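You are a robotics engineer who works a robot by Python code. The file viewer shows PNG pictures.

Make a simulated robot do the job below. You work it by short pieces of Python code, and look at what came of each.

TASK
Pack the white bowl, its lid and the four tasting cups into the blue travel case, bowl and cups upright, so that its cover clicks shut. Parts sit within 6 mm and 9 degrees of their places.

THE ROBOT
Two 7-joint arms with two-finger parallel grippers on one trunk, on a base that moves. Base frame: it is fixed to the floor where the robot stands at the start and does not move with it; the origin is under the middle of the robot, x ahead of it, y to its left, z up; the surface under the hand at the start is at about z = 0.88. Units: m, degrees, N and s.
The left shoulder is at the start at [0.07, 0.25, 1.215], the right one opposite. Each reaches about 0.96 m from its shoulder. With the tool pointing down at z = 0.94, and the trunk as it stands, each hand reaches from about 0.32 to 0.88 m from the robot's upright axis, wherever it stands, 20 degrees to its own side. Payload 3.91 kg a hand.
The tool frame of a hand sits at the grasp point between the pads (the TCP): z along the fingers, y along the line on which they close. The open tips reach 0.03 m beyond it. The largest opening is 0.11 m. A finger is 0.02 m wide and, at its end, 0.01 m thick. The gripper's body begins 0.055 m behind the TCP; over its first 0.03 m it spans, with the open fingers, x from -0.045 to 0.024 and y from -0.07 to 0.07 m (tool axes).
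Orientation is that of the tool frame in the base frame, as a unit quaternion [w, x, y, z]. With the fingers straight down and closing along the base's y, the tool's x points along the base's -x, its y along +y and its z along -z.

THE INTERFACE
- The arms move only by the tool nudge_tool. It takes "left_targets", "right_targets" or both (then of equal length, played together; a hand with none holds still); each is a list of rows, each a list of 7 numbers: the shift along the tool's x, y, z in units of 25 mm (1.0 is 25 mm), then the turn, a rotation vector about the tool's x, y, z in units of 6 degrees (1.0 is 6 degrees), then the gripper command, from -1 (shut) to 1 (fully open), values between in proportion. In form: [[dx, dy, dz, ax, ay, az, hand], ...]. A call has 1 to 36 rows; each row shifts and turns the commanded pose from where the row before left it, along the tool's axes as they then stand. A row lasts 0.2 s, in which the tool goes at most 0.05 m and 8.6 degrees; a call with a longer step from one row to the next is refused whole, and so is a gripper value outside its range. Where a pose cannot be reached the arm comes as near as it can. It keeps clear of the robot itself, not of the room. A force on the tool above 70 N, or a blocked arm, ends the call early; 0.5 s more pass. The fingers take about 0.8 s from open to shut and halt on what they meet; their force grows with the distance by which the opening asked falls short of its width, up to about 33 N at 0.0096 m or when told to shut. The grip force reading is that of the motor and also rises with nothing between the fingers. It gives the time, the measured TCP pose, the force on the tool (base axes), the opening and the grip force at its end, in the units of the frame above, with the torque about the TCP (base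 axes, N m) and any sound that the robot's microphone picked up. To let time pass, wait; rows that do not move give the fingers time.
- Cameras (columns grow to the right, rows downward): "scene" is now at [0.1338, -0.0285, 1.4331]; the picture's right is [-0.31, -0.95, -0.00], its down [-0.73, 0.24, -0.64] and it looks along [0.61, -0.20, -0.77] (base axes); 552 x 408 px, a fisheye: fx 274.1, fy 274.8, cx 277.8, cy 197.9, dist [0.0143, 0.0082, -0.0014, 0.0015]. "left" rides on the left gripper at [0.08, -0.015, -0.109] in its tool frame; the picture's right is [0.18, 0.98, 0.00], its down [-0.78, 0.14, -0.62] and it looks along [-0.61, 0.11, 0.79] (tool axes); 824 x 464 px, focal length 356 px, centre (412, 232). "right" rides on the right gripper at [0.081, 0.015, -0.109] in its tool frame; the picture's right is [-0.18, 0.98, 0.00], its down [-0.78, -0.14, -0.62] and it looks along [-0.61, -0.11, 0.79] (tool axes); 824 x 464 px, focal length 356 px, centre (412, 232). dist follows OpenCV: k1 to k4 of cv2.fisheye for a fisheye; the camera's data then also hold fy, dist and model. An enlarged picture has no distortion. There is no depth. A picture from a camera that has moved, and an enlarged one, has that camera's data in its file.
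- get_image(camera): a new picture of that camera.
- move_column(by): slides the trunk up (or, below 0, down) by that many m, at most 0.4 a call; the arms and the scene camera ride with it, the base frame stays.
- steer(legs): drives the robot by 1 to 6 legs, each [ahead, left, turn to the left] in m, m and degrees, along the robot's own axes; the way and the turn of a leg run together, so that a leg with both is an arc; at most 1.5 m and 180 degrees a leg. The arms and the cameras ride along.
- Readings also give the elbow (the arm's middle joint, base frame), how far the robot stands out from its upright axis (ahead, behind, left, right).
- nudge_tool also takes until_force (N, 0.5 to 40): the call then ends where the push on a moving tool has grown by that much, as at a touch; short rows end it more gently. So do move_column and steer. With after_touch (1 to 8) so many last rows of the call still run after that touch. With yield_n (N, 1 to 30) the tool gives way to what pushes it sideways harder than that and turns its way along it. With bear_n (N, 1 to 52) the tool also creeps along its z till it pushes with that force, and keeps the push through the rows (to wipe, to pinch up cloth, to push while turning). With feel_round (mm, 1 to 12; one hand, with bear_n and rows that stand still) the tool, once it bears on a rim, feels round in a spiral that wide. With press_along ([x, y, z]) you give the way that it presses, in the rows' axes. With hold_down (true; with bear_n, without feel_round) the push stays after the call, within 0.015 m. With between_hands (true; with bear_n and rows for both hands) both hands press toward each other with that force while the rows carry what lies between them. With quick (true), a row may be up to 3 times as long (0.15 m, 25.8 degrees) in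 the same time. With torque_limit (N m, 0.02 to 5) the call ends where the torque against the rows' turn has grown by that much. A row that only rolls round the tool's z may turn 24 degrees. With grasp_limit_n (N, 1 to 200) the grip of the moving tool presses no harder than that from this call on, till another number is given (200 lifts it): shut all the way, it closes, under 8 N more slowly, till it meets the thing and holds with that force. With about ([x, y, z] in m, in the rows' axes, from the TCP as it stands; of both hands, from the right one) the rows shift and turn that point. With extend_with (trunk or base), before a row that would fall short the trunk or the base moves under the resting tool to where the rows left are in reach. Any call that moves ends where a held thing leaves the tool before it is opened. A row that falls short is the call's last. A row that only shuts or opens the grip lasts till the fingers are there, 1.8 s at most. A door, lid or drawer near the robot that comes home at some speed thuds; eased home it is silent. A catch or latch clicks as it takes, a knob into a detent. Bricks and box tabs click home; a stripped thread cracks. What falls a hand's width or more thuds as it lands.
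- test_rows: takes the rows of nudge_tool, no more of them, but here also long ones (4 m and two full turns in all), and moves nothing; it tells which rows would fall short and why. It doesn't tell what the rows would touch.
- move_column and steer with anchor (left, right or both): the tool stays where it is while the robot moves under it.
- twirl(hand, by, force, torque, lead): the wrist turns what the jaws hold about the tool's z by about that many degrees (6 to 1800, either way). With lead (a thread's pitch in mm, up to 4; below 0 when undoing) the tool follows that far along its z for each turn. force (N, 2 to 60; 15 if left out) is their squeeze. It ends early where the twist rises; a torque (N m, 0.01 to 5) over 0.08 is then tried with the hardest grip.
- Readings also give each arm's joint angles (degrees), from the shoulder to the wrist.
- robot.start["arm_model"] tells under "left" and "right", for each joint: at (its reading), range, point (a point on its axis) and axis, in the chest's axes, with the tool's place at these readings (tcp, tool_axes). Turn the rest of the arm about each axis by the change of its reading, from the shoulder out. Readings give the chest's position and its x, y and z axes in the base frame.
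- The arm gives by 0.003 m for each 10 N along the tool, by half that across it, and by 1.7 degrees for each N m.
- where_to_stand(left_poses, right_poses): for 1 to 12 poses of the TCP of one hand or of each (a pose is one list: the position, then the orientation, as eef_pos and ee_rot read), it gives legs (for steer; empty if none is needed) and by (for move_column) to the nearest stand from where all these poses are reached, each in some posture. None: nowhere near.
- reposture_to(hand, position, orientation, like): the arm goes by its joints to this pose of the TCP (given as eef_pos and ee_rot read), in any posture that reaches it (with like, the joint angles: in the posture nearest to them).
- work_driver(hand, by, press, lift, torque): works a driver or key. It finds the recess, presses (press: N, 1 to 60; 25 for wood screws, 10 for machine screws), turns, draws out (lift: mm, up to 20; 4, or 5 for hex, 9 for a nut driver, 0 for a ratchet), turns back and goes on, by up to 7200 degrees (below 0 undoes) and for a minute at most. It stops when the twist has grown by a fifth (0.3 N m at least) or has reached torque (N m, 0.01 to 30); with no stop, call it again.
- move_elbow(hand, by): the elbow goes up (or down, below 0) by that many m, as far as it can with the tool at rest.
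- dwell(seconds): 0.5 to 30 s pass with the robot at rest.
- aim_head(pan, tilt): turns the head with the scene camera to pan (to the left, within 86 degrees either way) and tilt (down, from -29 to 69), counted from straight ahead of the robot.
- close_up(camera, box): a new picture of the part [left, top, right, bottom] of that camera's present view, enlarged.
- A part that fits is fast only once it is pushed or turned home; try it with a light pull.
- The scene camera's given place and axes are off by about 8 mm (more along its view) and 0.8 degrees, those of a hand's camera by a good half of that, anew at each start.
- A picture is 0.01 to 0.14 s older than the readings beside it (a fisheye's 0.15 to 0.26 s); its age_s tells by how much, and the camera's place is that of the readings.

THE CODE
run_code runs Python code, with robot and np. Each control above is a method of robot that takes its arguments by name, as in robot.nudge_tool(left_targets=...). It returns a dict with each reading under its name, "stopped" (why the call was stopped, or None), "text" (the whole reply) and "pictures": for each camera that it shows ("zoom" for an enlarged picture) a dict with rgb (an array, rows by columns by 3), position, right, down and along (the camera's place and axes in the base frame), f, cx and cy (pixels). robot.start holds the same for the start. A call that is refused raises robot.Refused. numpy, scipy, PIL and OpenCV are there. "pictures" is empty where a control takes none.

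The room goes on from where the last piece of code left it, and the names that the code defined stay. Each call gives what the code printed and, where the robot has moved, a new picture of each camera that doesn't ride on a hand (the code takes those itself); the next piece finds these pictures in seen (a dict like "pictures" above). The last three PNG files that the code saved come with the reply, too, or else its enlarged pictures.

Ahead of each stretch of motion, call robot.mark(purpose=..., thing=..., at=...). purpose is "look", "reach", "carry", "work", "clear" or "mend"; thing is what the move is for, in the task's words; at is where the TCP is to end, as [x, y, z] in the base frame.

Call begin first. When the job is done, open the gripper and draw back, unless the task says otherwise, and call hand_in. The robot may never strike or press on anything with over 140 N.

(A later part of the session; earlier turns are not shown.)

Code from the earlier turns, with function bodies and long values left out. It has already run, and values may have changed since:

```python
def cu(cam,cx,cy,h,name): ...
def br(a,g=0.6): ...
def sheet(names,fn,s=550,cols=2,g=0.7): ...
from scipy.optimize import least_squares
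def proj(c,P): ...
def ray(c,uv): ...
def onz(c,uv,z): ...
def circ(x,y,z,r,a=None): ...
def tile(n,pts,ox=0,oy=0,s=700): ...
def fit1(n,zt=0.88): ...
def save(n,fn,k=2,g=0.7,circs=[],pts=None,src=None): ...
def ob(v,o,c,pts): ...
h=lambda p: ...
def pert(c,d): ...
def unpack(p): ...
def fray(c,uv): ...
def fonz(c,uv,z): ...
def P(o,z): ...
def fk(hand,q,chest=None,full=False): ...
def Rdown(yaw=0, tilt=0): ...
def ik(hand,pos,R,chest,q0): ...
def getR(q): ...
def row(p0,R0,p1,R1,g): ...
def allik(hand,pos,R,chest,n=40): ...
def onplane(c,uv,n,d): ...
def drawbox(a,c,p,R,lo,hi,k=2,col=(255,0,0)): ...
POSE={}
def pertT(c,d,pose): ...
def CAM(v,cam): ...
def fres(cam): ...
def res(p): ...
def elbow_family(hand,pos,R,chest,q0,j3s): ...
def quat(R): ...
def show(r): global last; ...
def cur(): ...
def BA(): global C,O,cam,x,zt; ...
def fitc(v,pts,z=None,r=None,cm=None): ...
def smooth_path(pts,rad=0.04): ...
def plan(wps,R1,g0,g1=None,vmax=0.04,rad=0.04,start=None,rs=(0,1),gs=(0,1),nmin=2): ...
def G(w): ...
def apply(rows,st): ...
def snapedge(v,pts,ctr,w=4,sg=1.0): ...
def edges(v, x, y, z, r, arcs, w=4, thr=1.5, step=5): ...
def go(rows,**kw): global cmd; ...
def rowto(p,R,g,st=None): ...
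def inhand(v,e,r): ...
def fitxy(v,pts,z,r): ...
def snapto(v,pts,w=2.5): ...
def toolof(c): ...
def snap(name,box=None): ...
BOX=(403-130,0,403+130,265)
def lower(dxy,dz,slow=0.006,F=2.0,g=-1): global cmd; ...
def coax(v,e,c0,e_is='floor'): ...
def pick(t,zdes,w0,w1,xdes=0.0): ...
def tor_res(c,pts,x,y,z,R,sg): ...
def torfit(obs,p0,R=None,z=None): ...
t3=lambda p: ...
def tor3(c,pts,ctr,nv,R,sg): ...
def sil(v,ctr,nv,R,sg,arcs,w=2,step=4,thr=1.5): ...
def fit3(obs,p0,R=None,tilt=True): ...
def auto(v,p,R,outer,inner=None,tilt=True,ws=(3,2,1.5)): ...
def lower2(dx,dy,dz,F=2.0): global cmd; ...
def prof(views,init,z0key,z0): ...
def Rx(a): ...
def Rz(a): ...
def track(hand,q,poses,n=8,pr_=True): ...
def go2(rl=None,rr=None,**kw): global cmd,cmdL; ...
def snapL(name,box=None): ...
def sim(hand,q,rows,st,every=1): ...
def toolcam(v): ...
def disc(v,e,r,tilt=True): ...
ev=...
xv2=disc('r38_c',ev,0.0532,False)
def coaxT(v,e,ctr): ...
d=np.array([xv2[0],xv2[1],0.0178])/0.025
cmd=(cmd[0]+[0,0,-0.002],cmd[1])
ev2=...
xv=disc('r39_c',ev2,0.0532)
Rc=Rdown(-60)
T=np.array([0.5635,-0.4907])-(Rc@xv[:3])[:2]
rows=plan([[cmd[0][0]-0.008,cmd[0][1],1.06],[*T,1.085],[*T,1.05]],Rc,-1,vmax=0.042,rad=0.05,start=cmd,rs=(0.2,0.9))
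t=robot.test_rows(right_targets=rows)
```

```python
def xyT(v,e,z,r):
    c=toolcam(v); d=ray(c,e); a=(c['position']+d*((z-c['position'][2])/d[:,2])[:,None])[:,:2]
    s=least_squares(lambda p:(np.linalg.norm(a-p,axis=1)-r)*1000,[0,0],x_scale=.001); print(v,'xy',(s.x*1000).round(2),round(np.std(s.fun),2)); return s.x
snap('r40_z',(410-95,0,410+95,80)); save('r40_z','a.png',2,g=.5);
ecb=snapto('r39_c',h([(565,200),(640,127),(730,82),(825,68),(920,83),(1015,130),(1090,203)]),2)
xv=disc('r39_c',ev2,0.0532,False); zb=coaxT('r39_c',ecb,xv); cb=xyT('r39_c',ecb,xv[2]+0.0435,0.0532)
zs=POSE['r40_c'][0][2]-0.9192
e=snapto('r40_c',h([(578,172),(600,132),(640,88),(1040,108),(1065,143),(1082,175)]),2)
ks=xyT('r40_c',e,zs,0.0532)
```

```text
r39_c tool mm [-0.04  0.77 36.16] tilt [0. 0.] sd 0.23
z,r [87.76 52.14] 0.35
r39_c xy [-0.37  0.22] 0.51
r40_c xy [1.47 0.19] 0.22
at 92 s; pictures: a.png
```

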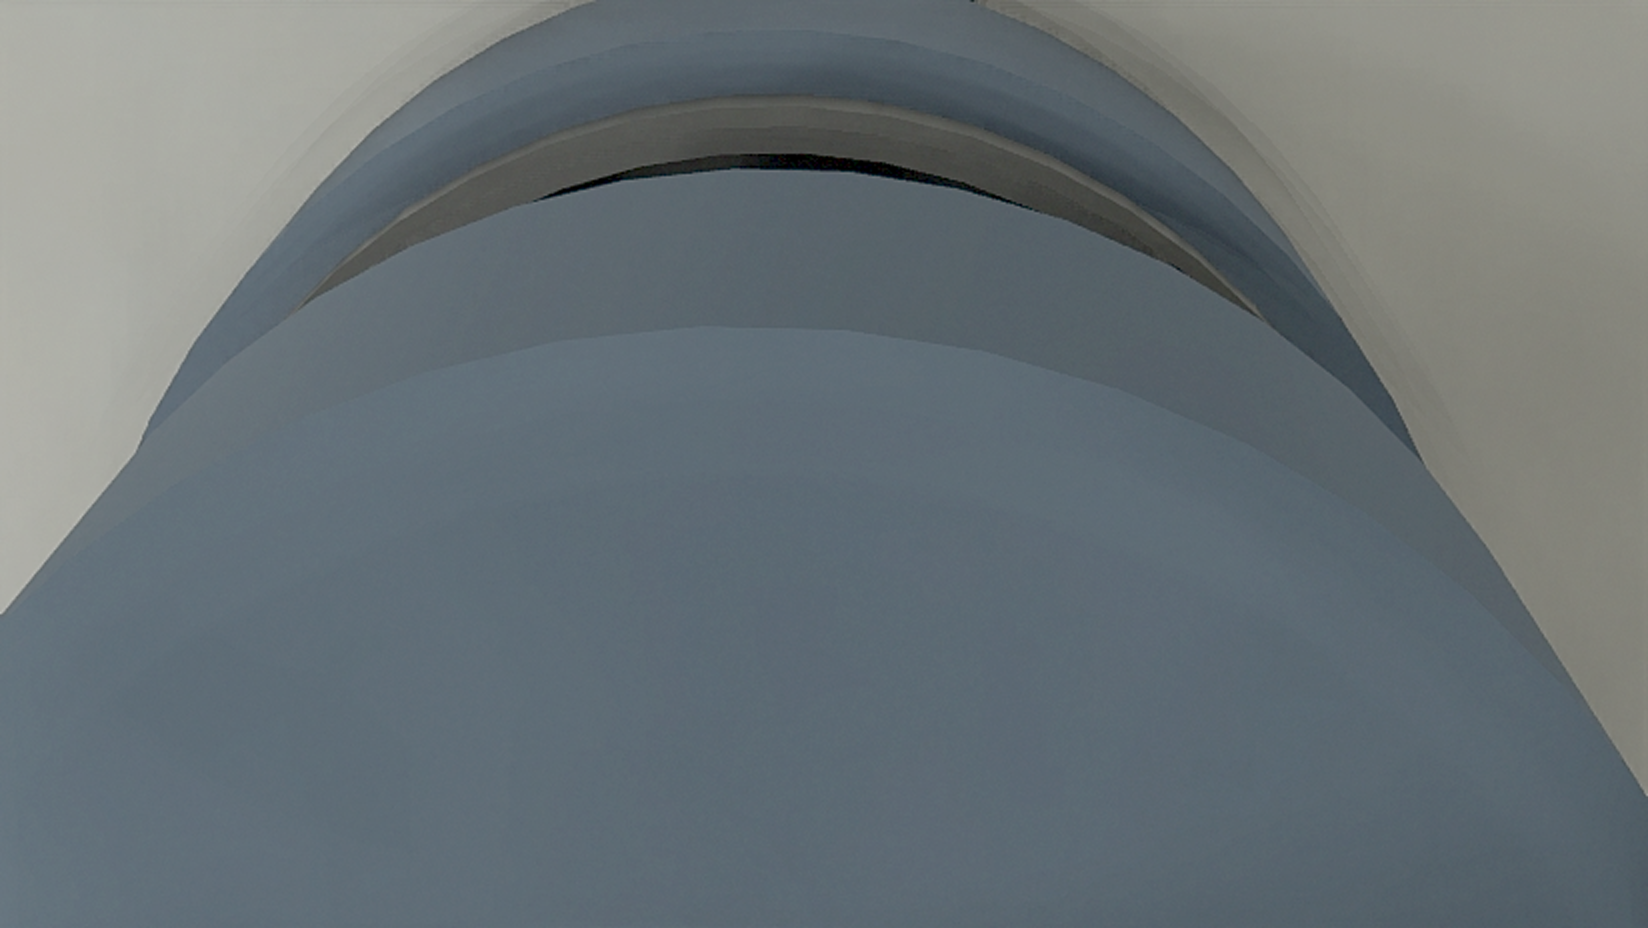

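```python
def snapv(v,pts,w=2.5):
    pts=np.array(pts); n=pts-np.array([388,520.]); n/=np.linalg.norm(n,axis=1)[:,None]
    e=snapedge(v,pts,n,w,0.7); return np.where(e[:,2:]>1,e[:,:2],pts)
ecz=snapv('r40_z',h([(160,420),(230,360),(330,290),(420,242),(540,200),(660,177),(780,168),(900,178),(1030,211),(1160,260),(1260,318),(1350,390),(1410,448)]))
cb=xyT('r40_z',ecz,0.0797,0.0532)
esz=snapv('r40_z',h([(152,415),(190,350),(250,270),(310,198),(480,88),(640,42),(780,30),(920,46),(1090,112),(1290,245),(1345,322),(1395,402)]))
ks=xyT('r40_z',esz,zs,0.0532)
elz=snapv('r40_z',h([(310,293),(400,215),(500,158),(640,110),(780,95),(920,113),(1050,164),(1150,222),(1245,298)]))
kl=xyT('r40_z',elz,zs-0.003,0.0501)
d=ks-cb; print(d)
assert np.linalg.norm(d)<0.004
tg=cmd[0]+cmd[1]@np.r_[d,0]
rows=plan([[tg[0],tg[1],1.04],[tg[0],tg[1],1.0095]],Rc,-1,vmax=0.012,rad=0.006,start=cmd)
r=go(rows,until_force=3)
snap('r41_z',(410-95,0,410+95,80)); save('r41_z','a.png',2,g=.5);
cu('scene',453,150,22,'s41'); save('s41','b.png',3,g=.55);
```

```text
r40_z xy [-0.07  0.71] 0.03
r40_z xy [1.56 0.06] 0.29
r40_z xy [ 0.84 -0.27] 0.19
[ 0.0016 -0.0007]
{'stopped': None, 'clock': 93.8, 'right_eef_pos': [0.5612, -0.4905, 1.0099], 'right_ee_rot': [0.001, 0.499, 0.867, -0.001], 'right_contact_force': [0.1, -0.1, -1.4], 'right_moment': [0.02, 0.01, -0.01], 'right_opening': 0.0224, 'right_gripper_force': 33.1, 'right_joint angles': [82.0, 76.0, -81.6, 56.1, -92.1, 89.1, -140.4], 'robot x, y, heading': [0.0353, 0.2913, -0.2], 'chest position': [0.0373, 0.2912, 1.219]}
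["right joints allow a turn about the tool's z of: [310.0, -30.0]"]
cmd [ 0.5615 -0.4898  1.0095] meas-cmd mm [-0.3258 -0.721   0.4   ] [-0.16 -0.04  0.16]
at 94 s; pictures: scene, a.png, b.png
```

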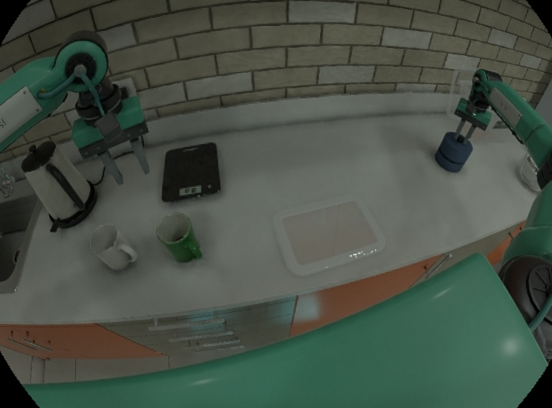

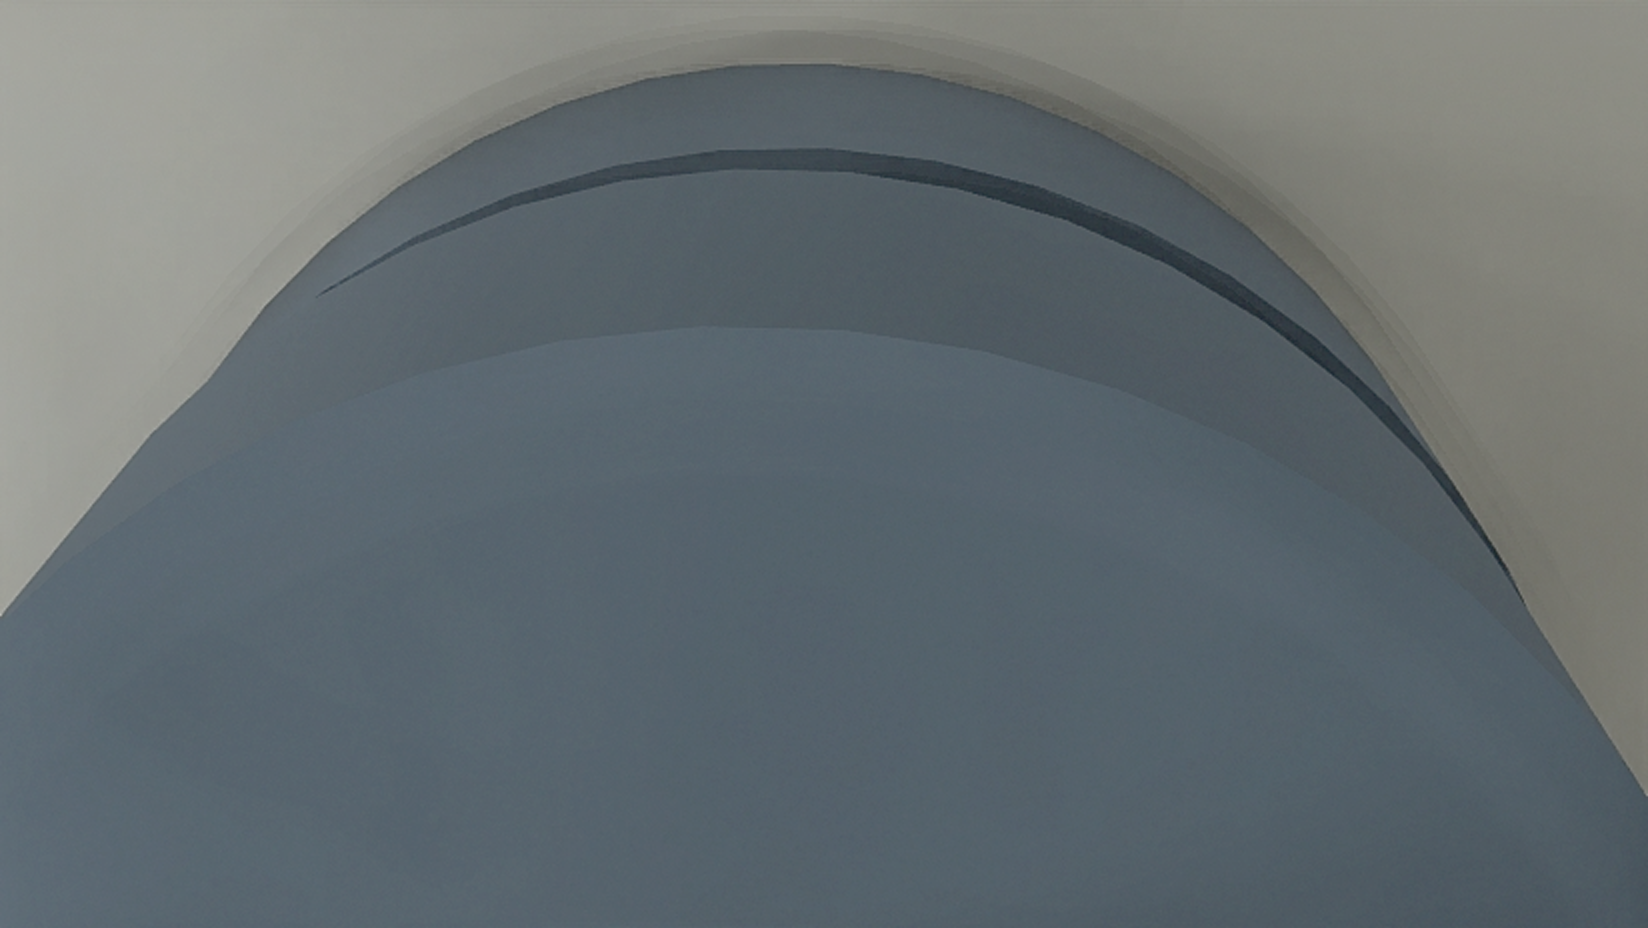

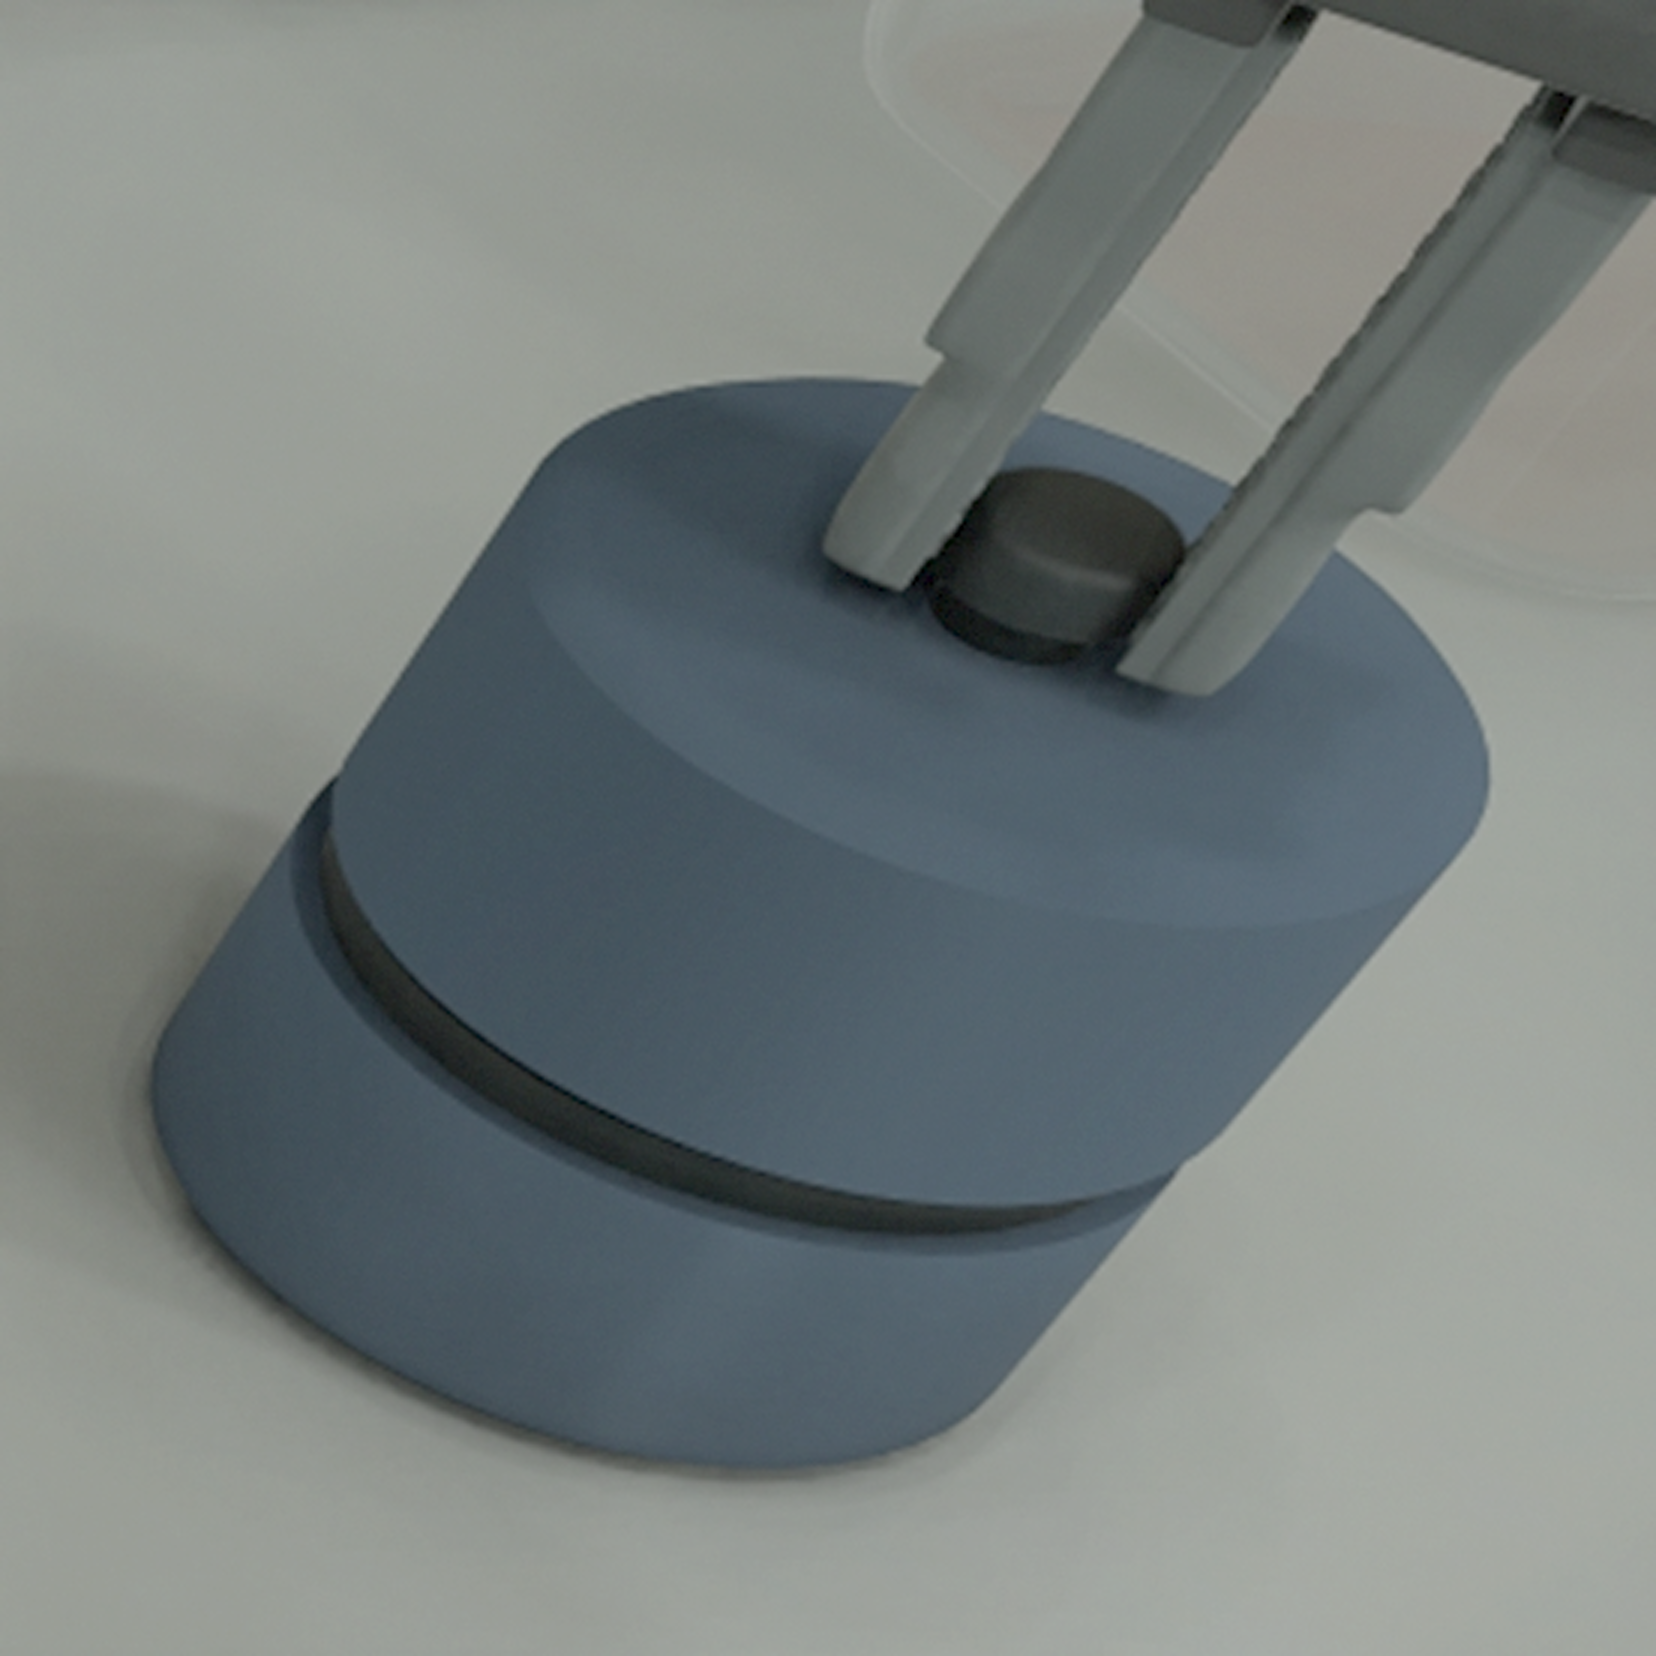

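```python
zs=POSE['r41_z'][0][2]-0.9192
esz=snapv('r41_z',h([(415,238),(510,196),(620,164),(720,150),(830,148),(935,160),(1040,187),(1140,226),(1230,276),(1315,337),(1385,405),(1455,490)]),2)
ks=xyT('r41_z',esz,zs,0.0532)
ebz=snapv('r41_z',h([(265,307),(330,242),(400,186),(475,141),(560,103),(645,79),(735,66),(830,64),(920,74),(1015,98),(1100,133),(1180,178),(1250,230),(1315,293)]),2)
kb=xyT('r41_z',ebz,zs+0.0385,0.0532)
d=ks-cb; print(zs,d)
assert np.linalg.norm(d)<0.003
rows=[[d[0]/.025,d[1]/.025,0.04,0,0,0,-1]]+[[0,0,0.06,0,0,0,-1]]*8
r=go(rows,until_force=5)
snap('r42_z',(410-95,0,410+95,80)); save('r42_z','a.png',2,g=.5);
cu('scene',453,150,22,'s42'); save('s42','b.png',3,g=.55);
```

```text
r41_z xy [-0.55  1.43] 0.02
r41_z xy [-0.48  1.25] 0.07
0.09051185617972424 [-0.0005  0.0007]
{'stopped': "stopped in row 9 (right hand): the force on the tool changed by as much as was asked; the commanded pose now lies on the row's line, as far along as the tool got", 'clock': 96.1, 'right_eef_pos': [0.5623, -0.4899, 1.0026], 'right_ee_rot': [0.001, 0.499, 0.867, -0.002], 'right_contact_force': [0.8, 0.0, -0.3], 'right_moment': [-0.02, 0.06, 0.06], 'right_opening': 0.0224, 'right_gripper_force': 33.5, 'right_joint angles': [81.2, 75.8, -81.7, 55.8, -91.9, 88.3, -140.4], 'robot x, y, heading': [0.0353, 0.2913, -0.2], 'chest position': [0.0373, 0.2912, 1.2189]}
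["right joints allow a turn about the tool's z of: [310.0, -30.0]", "stopped in row 9 (right hand): the force on the tool changed by as much as was asked; the commanded pose now lies on the row's line, as far along as the tool got"]
cmd [ 0.5624 -0.4898  0.9965] meas-cmd mm [-0.0885 -0.0631  6.1   ] [-0.26  0.02  0.16]
at 96 s; pictures: scene, a.png, b.png
```

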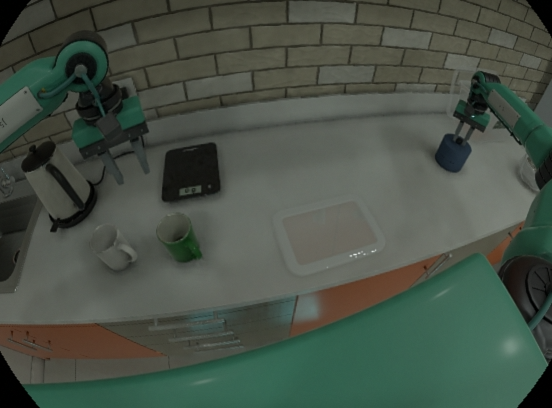

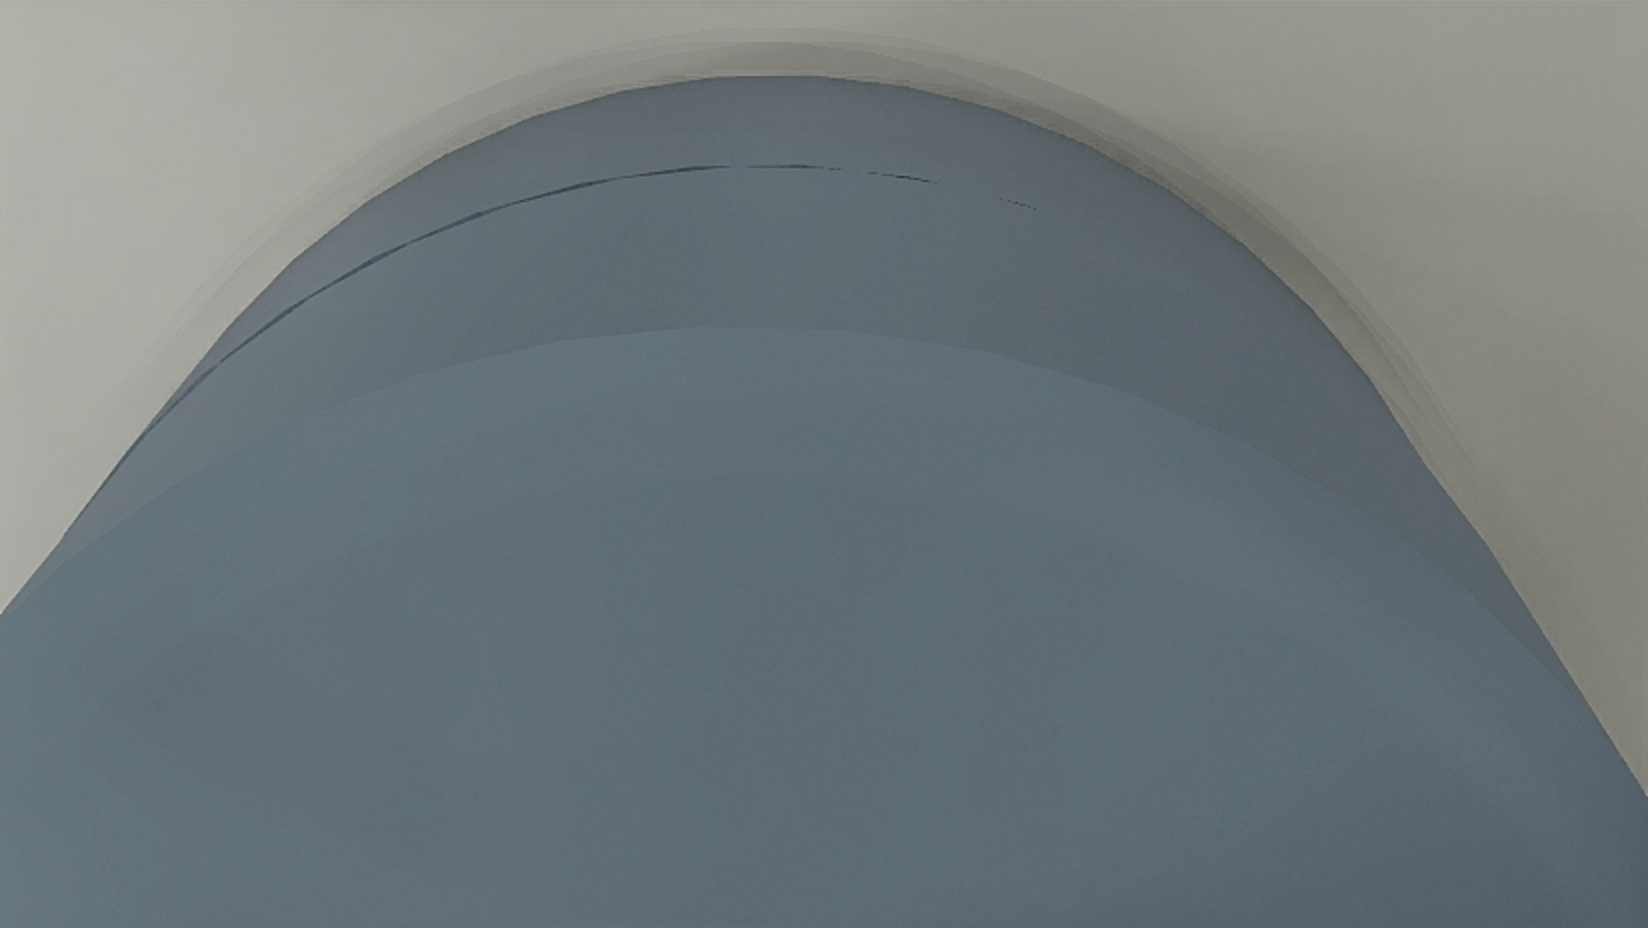

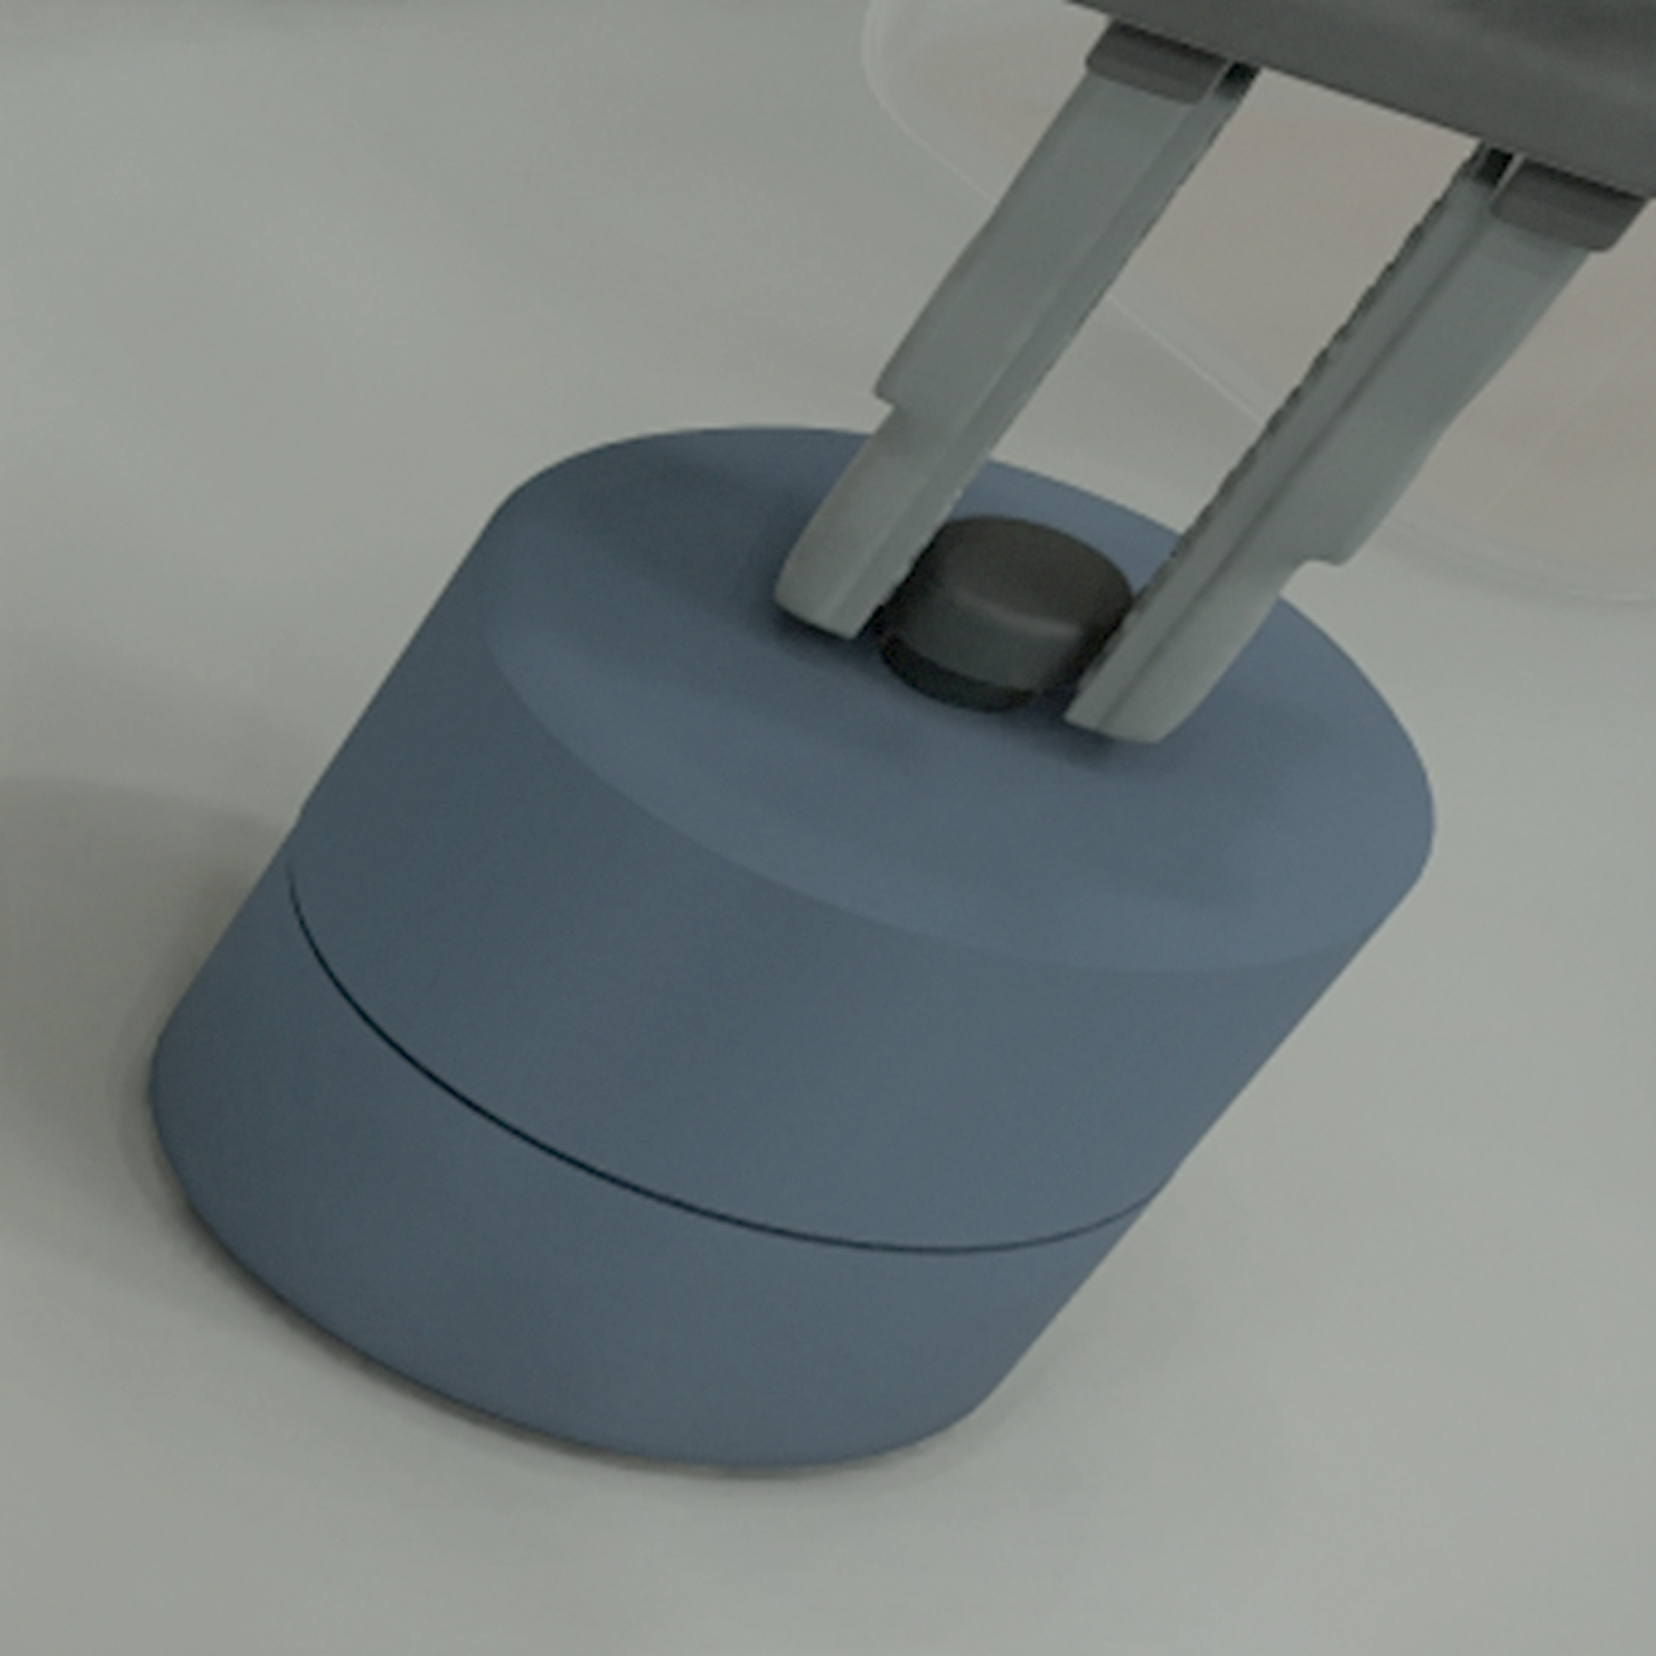

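```python
robot.mark(purpose='work',thing="travel case's cover",at=[0.5623,-0.4899,1.0])
r=show(robot.nudge_tool(right_targets=[[0,0,0,0,0,0,-1]]*7,bear_n=25)); print(r['text'])
cu('scene',453,150,22,'s43'); save('s43','b.png',3,g=.55);
```

```text
{'stopped': None, 'clock': 97.6, 'right_eef_pos': [0.5619, -0.4901, 1.0004], 'right_ee_rot': [0.007, 0.5, 0.866, -0.002], 'right_contact_force': [-1.9, -3.7, 23.7], 'right_moment': [-0.14, 0.09, -0.01], 'right_opening': 0.0224, 'right_gripper_force': 33.4, 'right_joint angles': [80.6, 75.6, -81.5, 55.3, -91.8, 87.4, -140.6], 'robot x, y, heading': [0.0353, 0.2913, -0.2], 'chest position': [0.0347, 0.293, 1.2205]}
["right joints allow a turn about the tool's z of: [310.0, -30.0]", 'heard: snap']
clock: 97.6
left_eef_pos: [0.5318, 0.4149, 1.1608]
left_ee_rot: [0.001, -0.087, 0.996, -0.003]
left_contact_force: [-1.5, -0.1, 0.3]
left_mean force: [-0.09, -0.31, 0.11]
left_moment: [-0.01, 0.0, 0.01]
left_opening: 0.04
left_gripper_force: 0.0
left_joint angles: [102.7, 37.0, -84.6, 112.3, -75.7, 97.8, -93.2]
left_elbow: [0.427, 0.7651, 1.295]
right_eef_pos: [0.5619, -0.4901, 1.0004]
right_ee_rot: [0.007, 0.5, 0.866, -0.002]
right_contact_force: [-1.9, -3.7, 23.7]
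right_mean force: [-0.46, -3.22, 18.49]
right_moment: [-0.14, 0.09, -0.01]
right_opening: 0.0224
right_gripper_force: 33.4
right_joint angles: [80.6, 75.6, -81.5, 55.3, -91.8, 87.4, -140.6]
right_elbow: [0.2186, -0.3403, 1.203]
right joints allow a turn about the tool's z of: [310.0, -30.0]
trunk travel left (down, up): [-0.656, 0.284]
robot x, y, heading: [0.0353, 0.2913, -0.2]
stands out: [0.591, 0.29, 0.547, 0.83]
chest position: [0.0347, 0.293, 1.2205]
chest axes: [[1.0, -0.0021, -0.0014], [0.0021, 1.0, -0.0007], [0.0014, 0.0007, 1.0]]
head pan, tilt: [-18.2, 50.2]
heard: snap
at 98 s; pictures: scene, b.png
```

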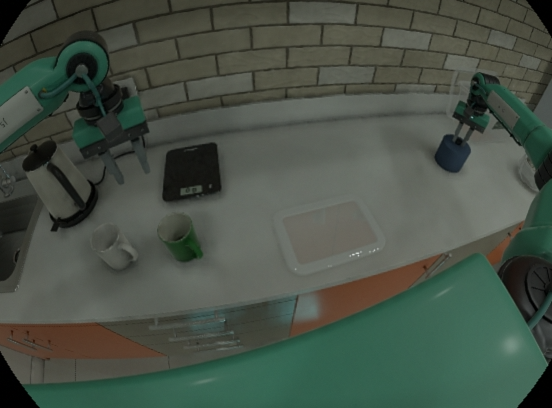

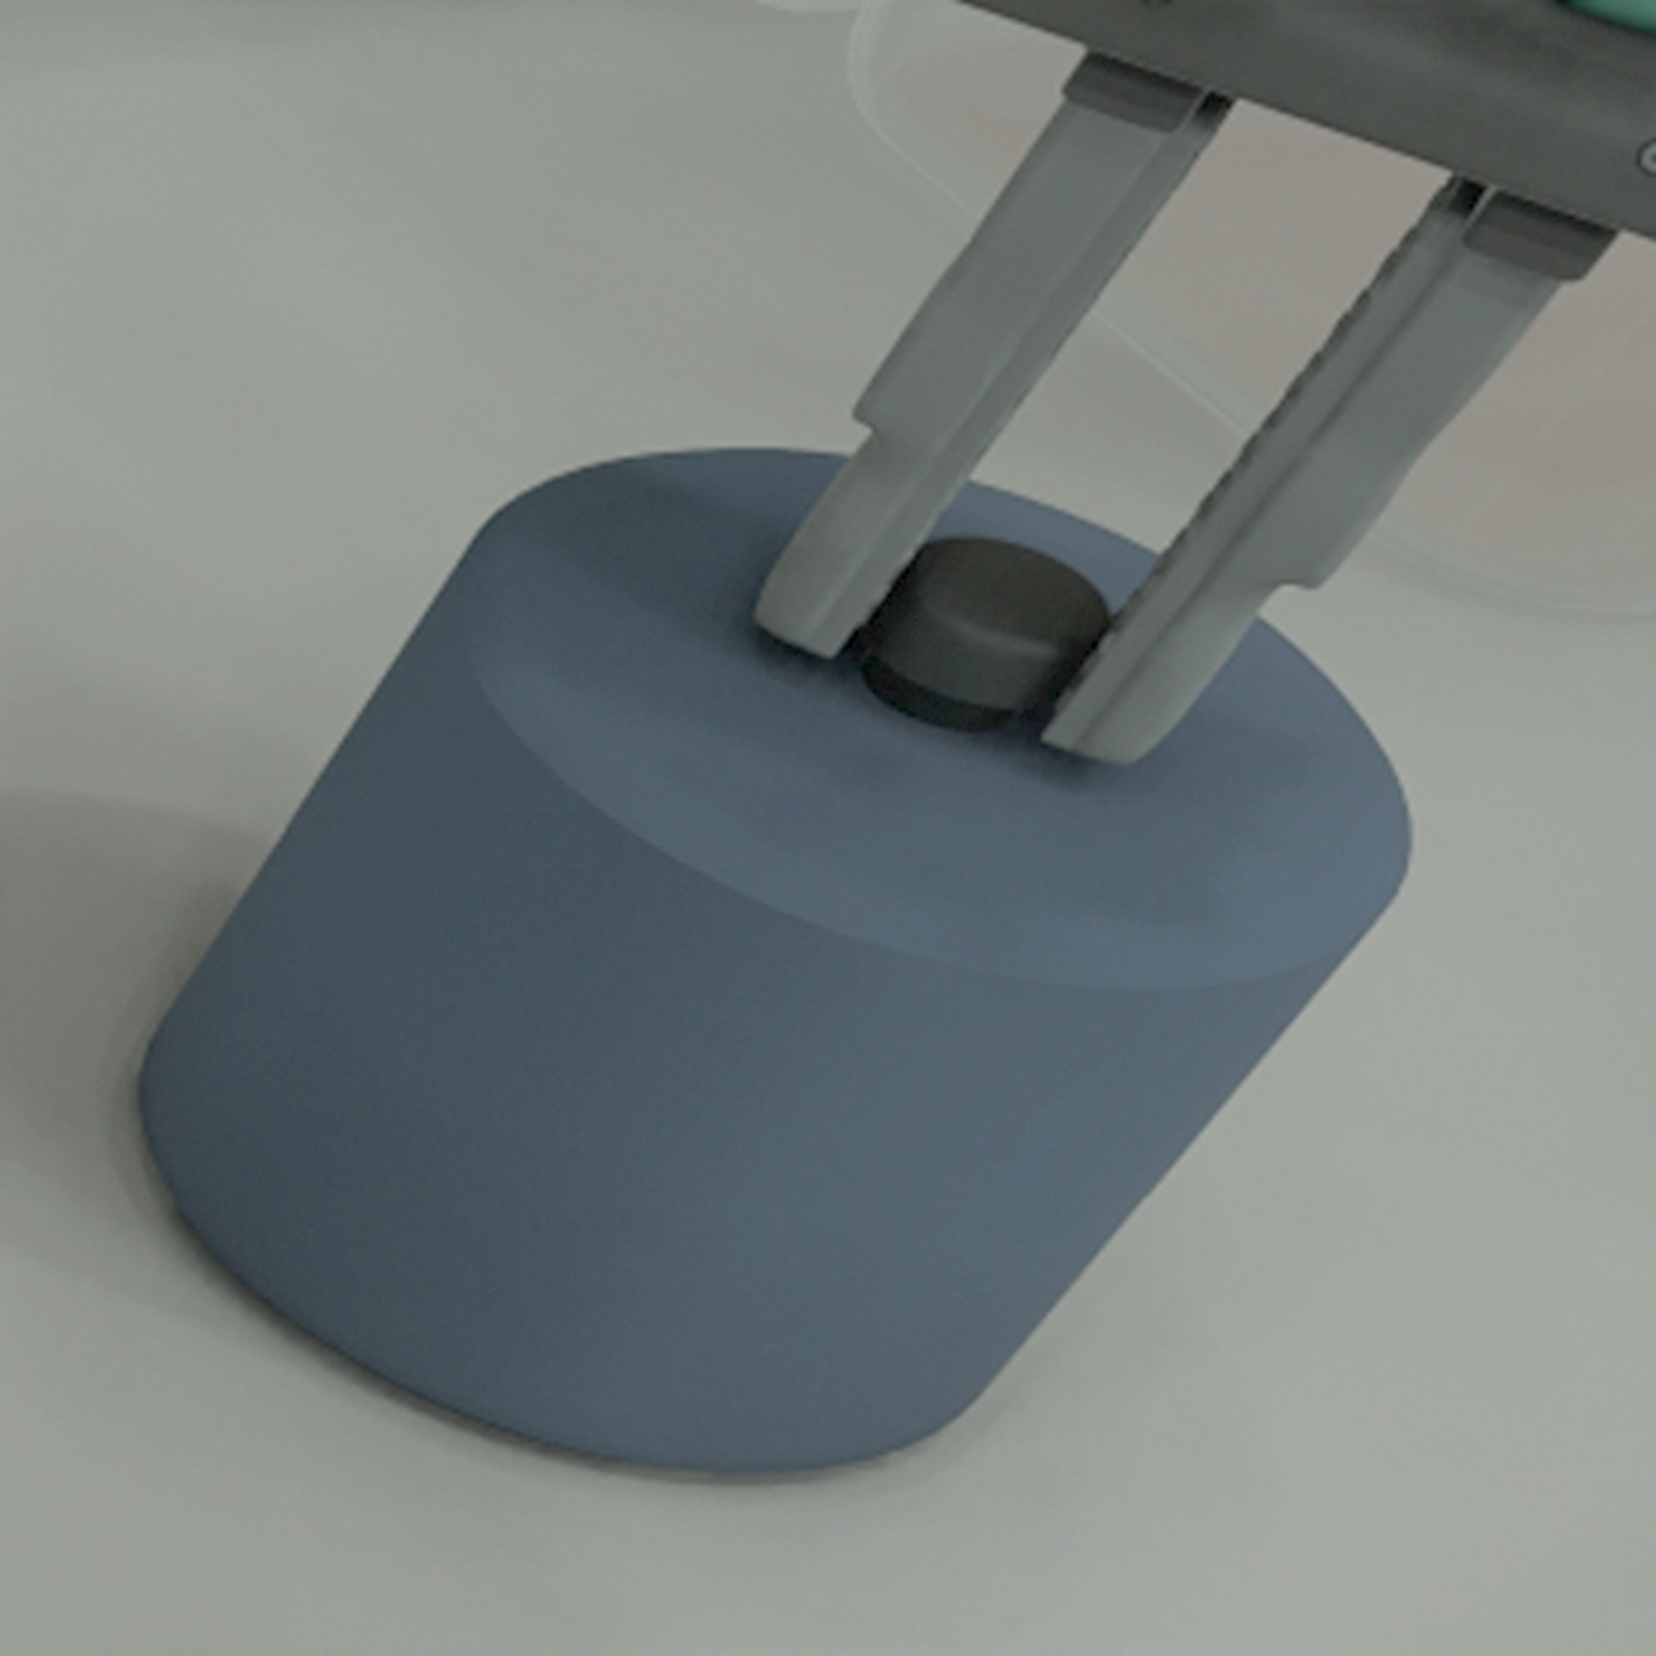

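```python
robot.mark(purpose='work',thing="travel case's cover",at=[0.5623,-0.4899,1.005])
r=show(robot.nudge_tool(right_targets=[[0,0,-0.08,0,0,0,-1]]*2+[[0,0,0,0,0,0,-1]]*3)); print(r.get('right_mean force'))
cu('scene',453,150,22,'s44'); save('s44','b.png',3,g=.55);
```

```text
{'stopped': None, 'clock': 98.7, 'right_eef_pos': [0.562, -0.4901, 1.0004], 'right_ee_rot': [0.005, 0.499, 0.867, -0.002], 'right_contact_force': [-2.1, -1.6, 16.1], 'right_moment': [-0.08, 0.02, 0.0], 'right_opening': 0.0224, 'right_gripper_force': 33.2, 'right_joint angles': [80.6, 75.6, -81.4, 55.4, -91.8, 87.7, -140.6], 'robot x, y, heading': [0.0353, 0.2913, -0.2], 'chest position': [0.0357, 0.2923, 1.2204]}
["right joints allow a turn about the tool's z of: [310.0, -30.0]"]
[-1.68, -2.05, 15.95]
at 99 s; pictures: scene, b.png
```

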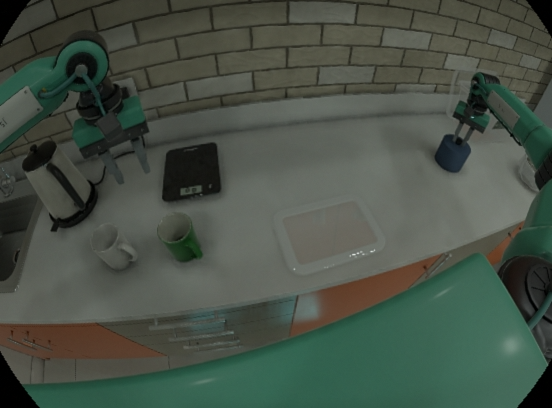

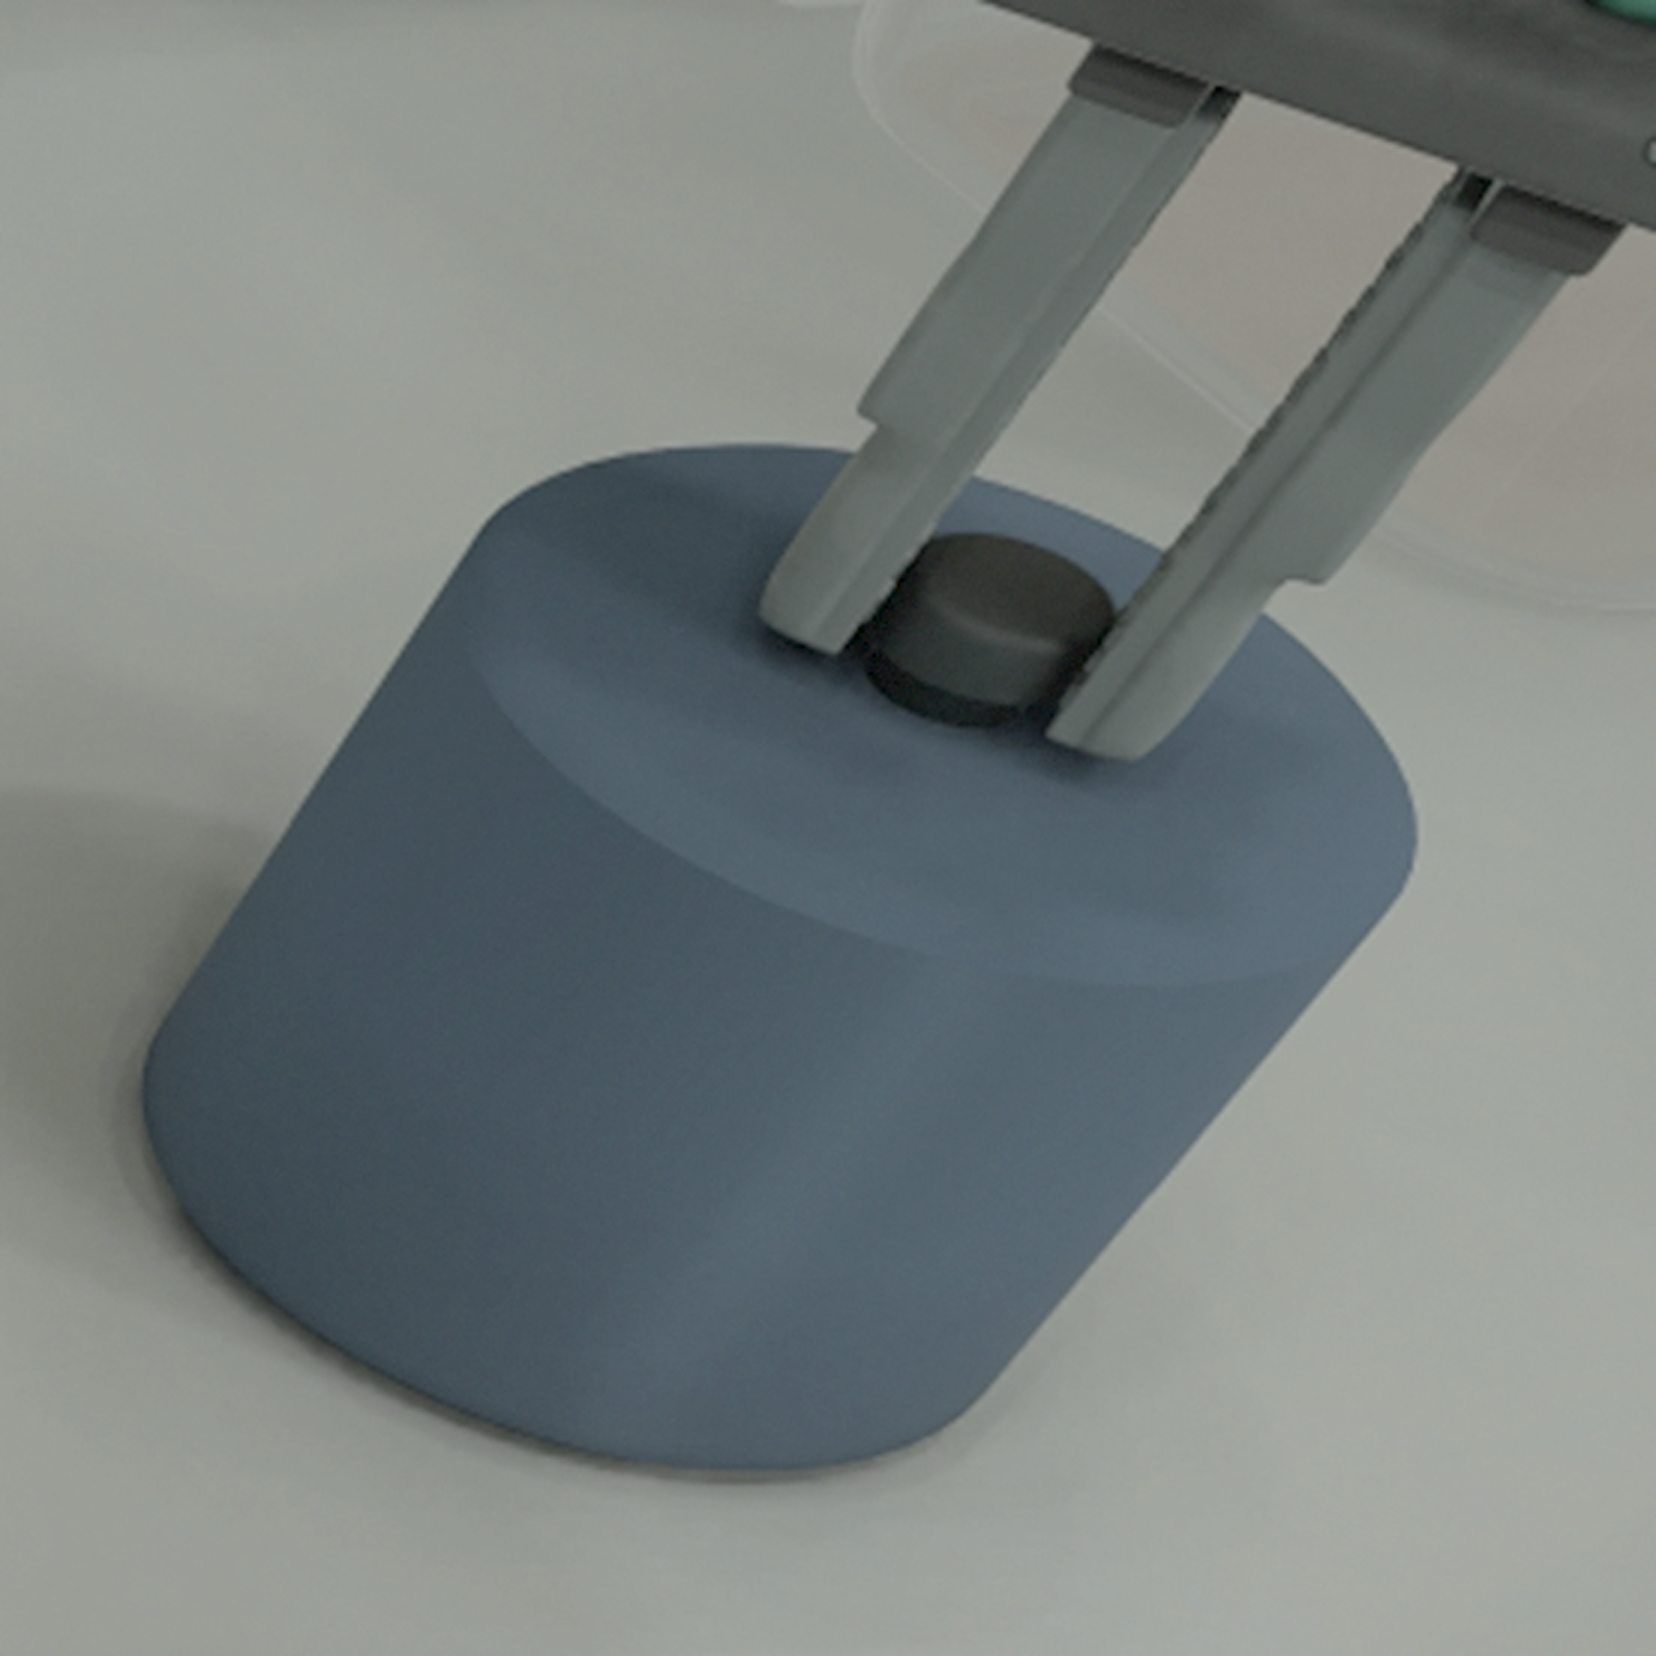

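```python
r=show(robot.nudge_tool(right_targets=[[0,0,-0.11,0,0,0,-1]]*4+[[0,0,0,0,0,0,-1]]*3)); print(r.get('right_mean force'))
cu('scene',453,150,22,'s45'); save('s45','b.png',3,g=.55);
```

```text
{'stopped': None, 'clock': 100.2, 'right_eef_pos': [0.5638, -0.491, 1.0026], 'right_ee_rot': [0.002, 0.498, 0.867, -0.001], 'right_contact_force': [0.2, 0.9, -6.4], 'right_moment': [0.0, -0.01, -0.02], 'right_opening': 0.0224, 'right_gripper_force': 32.9, 'right_joint angles': [81.0, 75.8, -81.2, 55.9, -92.0, 88.4, -140.4], 'robot x, y, heading': [0.0353, 0.2913, -0.2], 'chest position': [0.0387, 0.2895, 1.2209]}
["right joints allow a turn about the tool's z of: [310.0, -30.0]"]
[0.17, -0.01, -6.58]
at 100 s; pictures: scene, b.png
```

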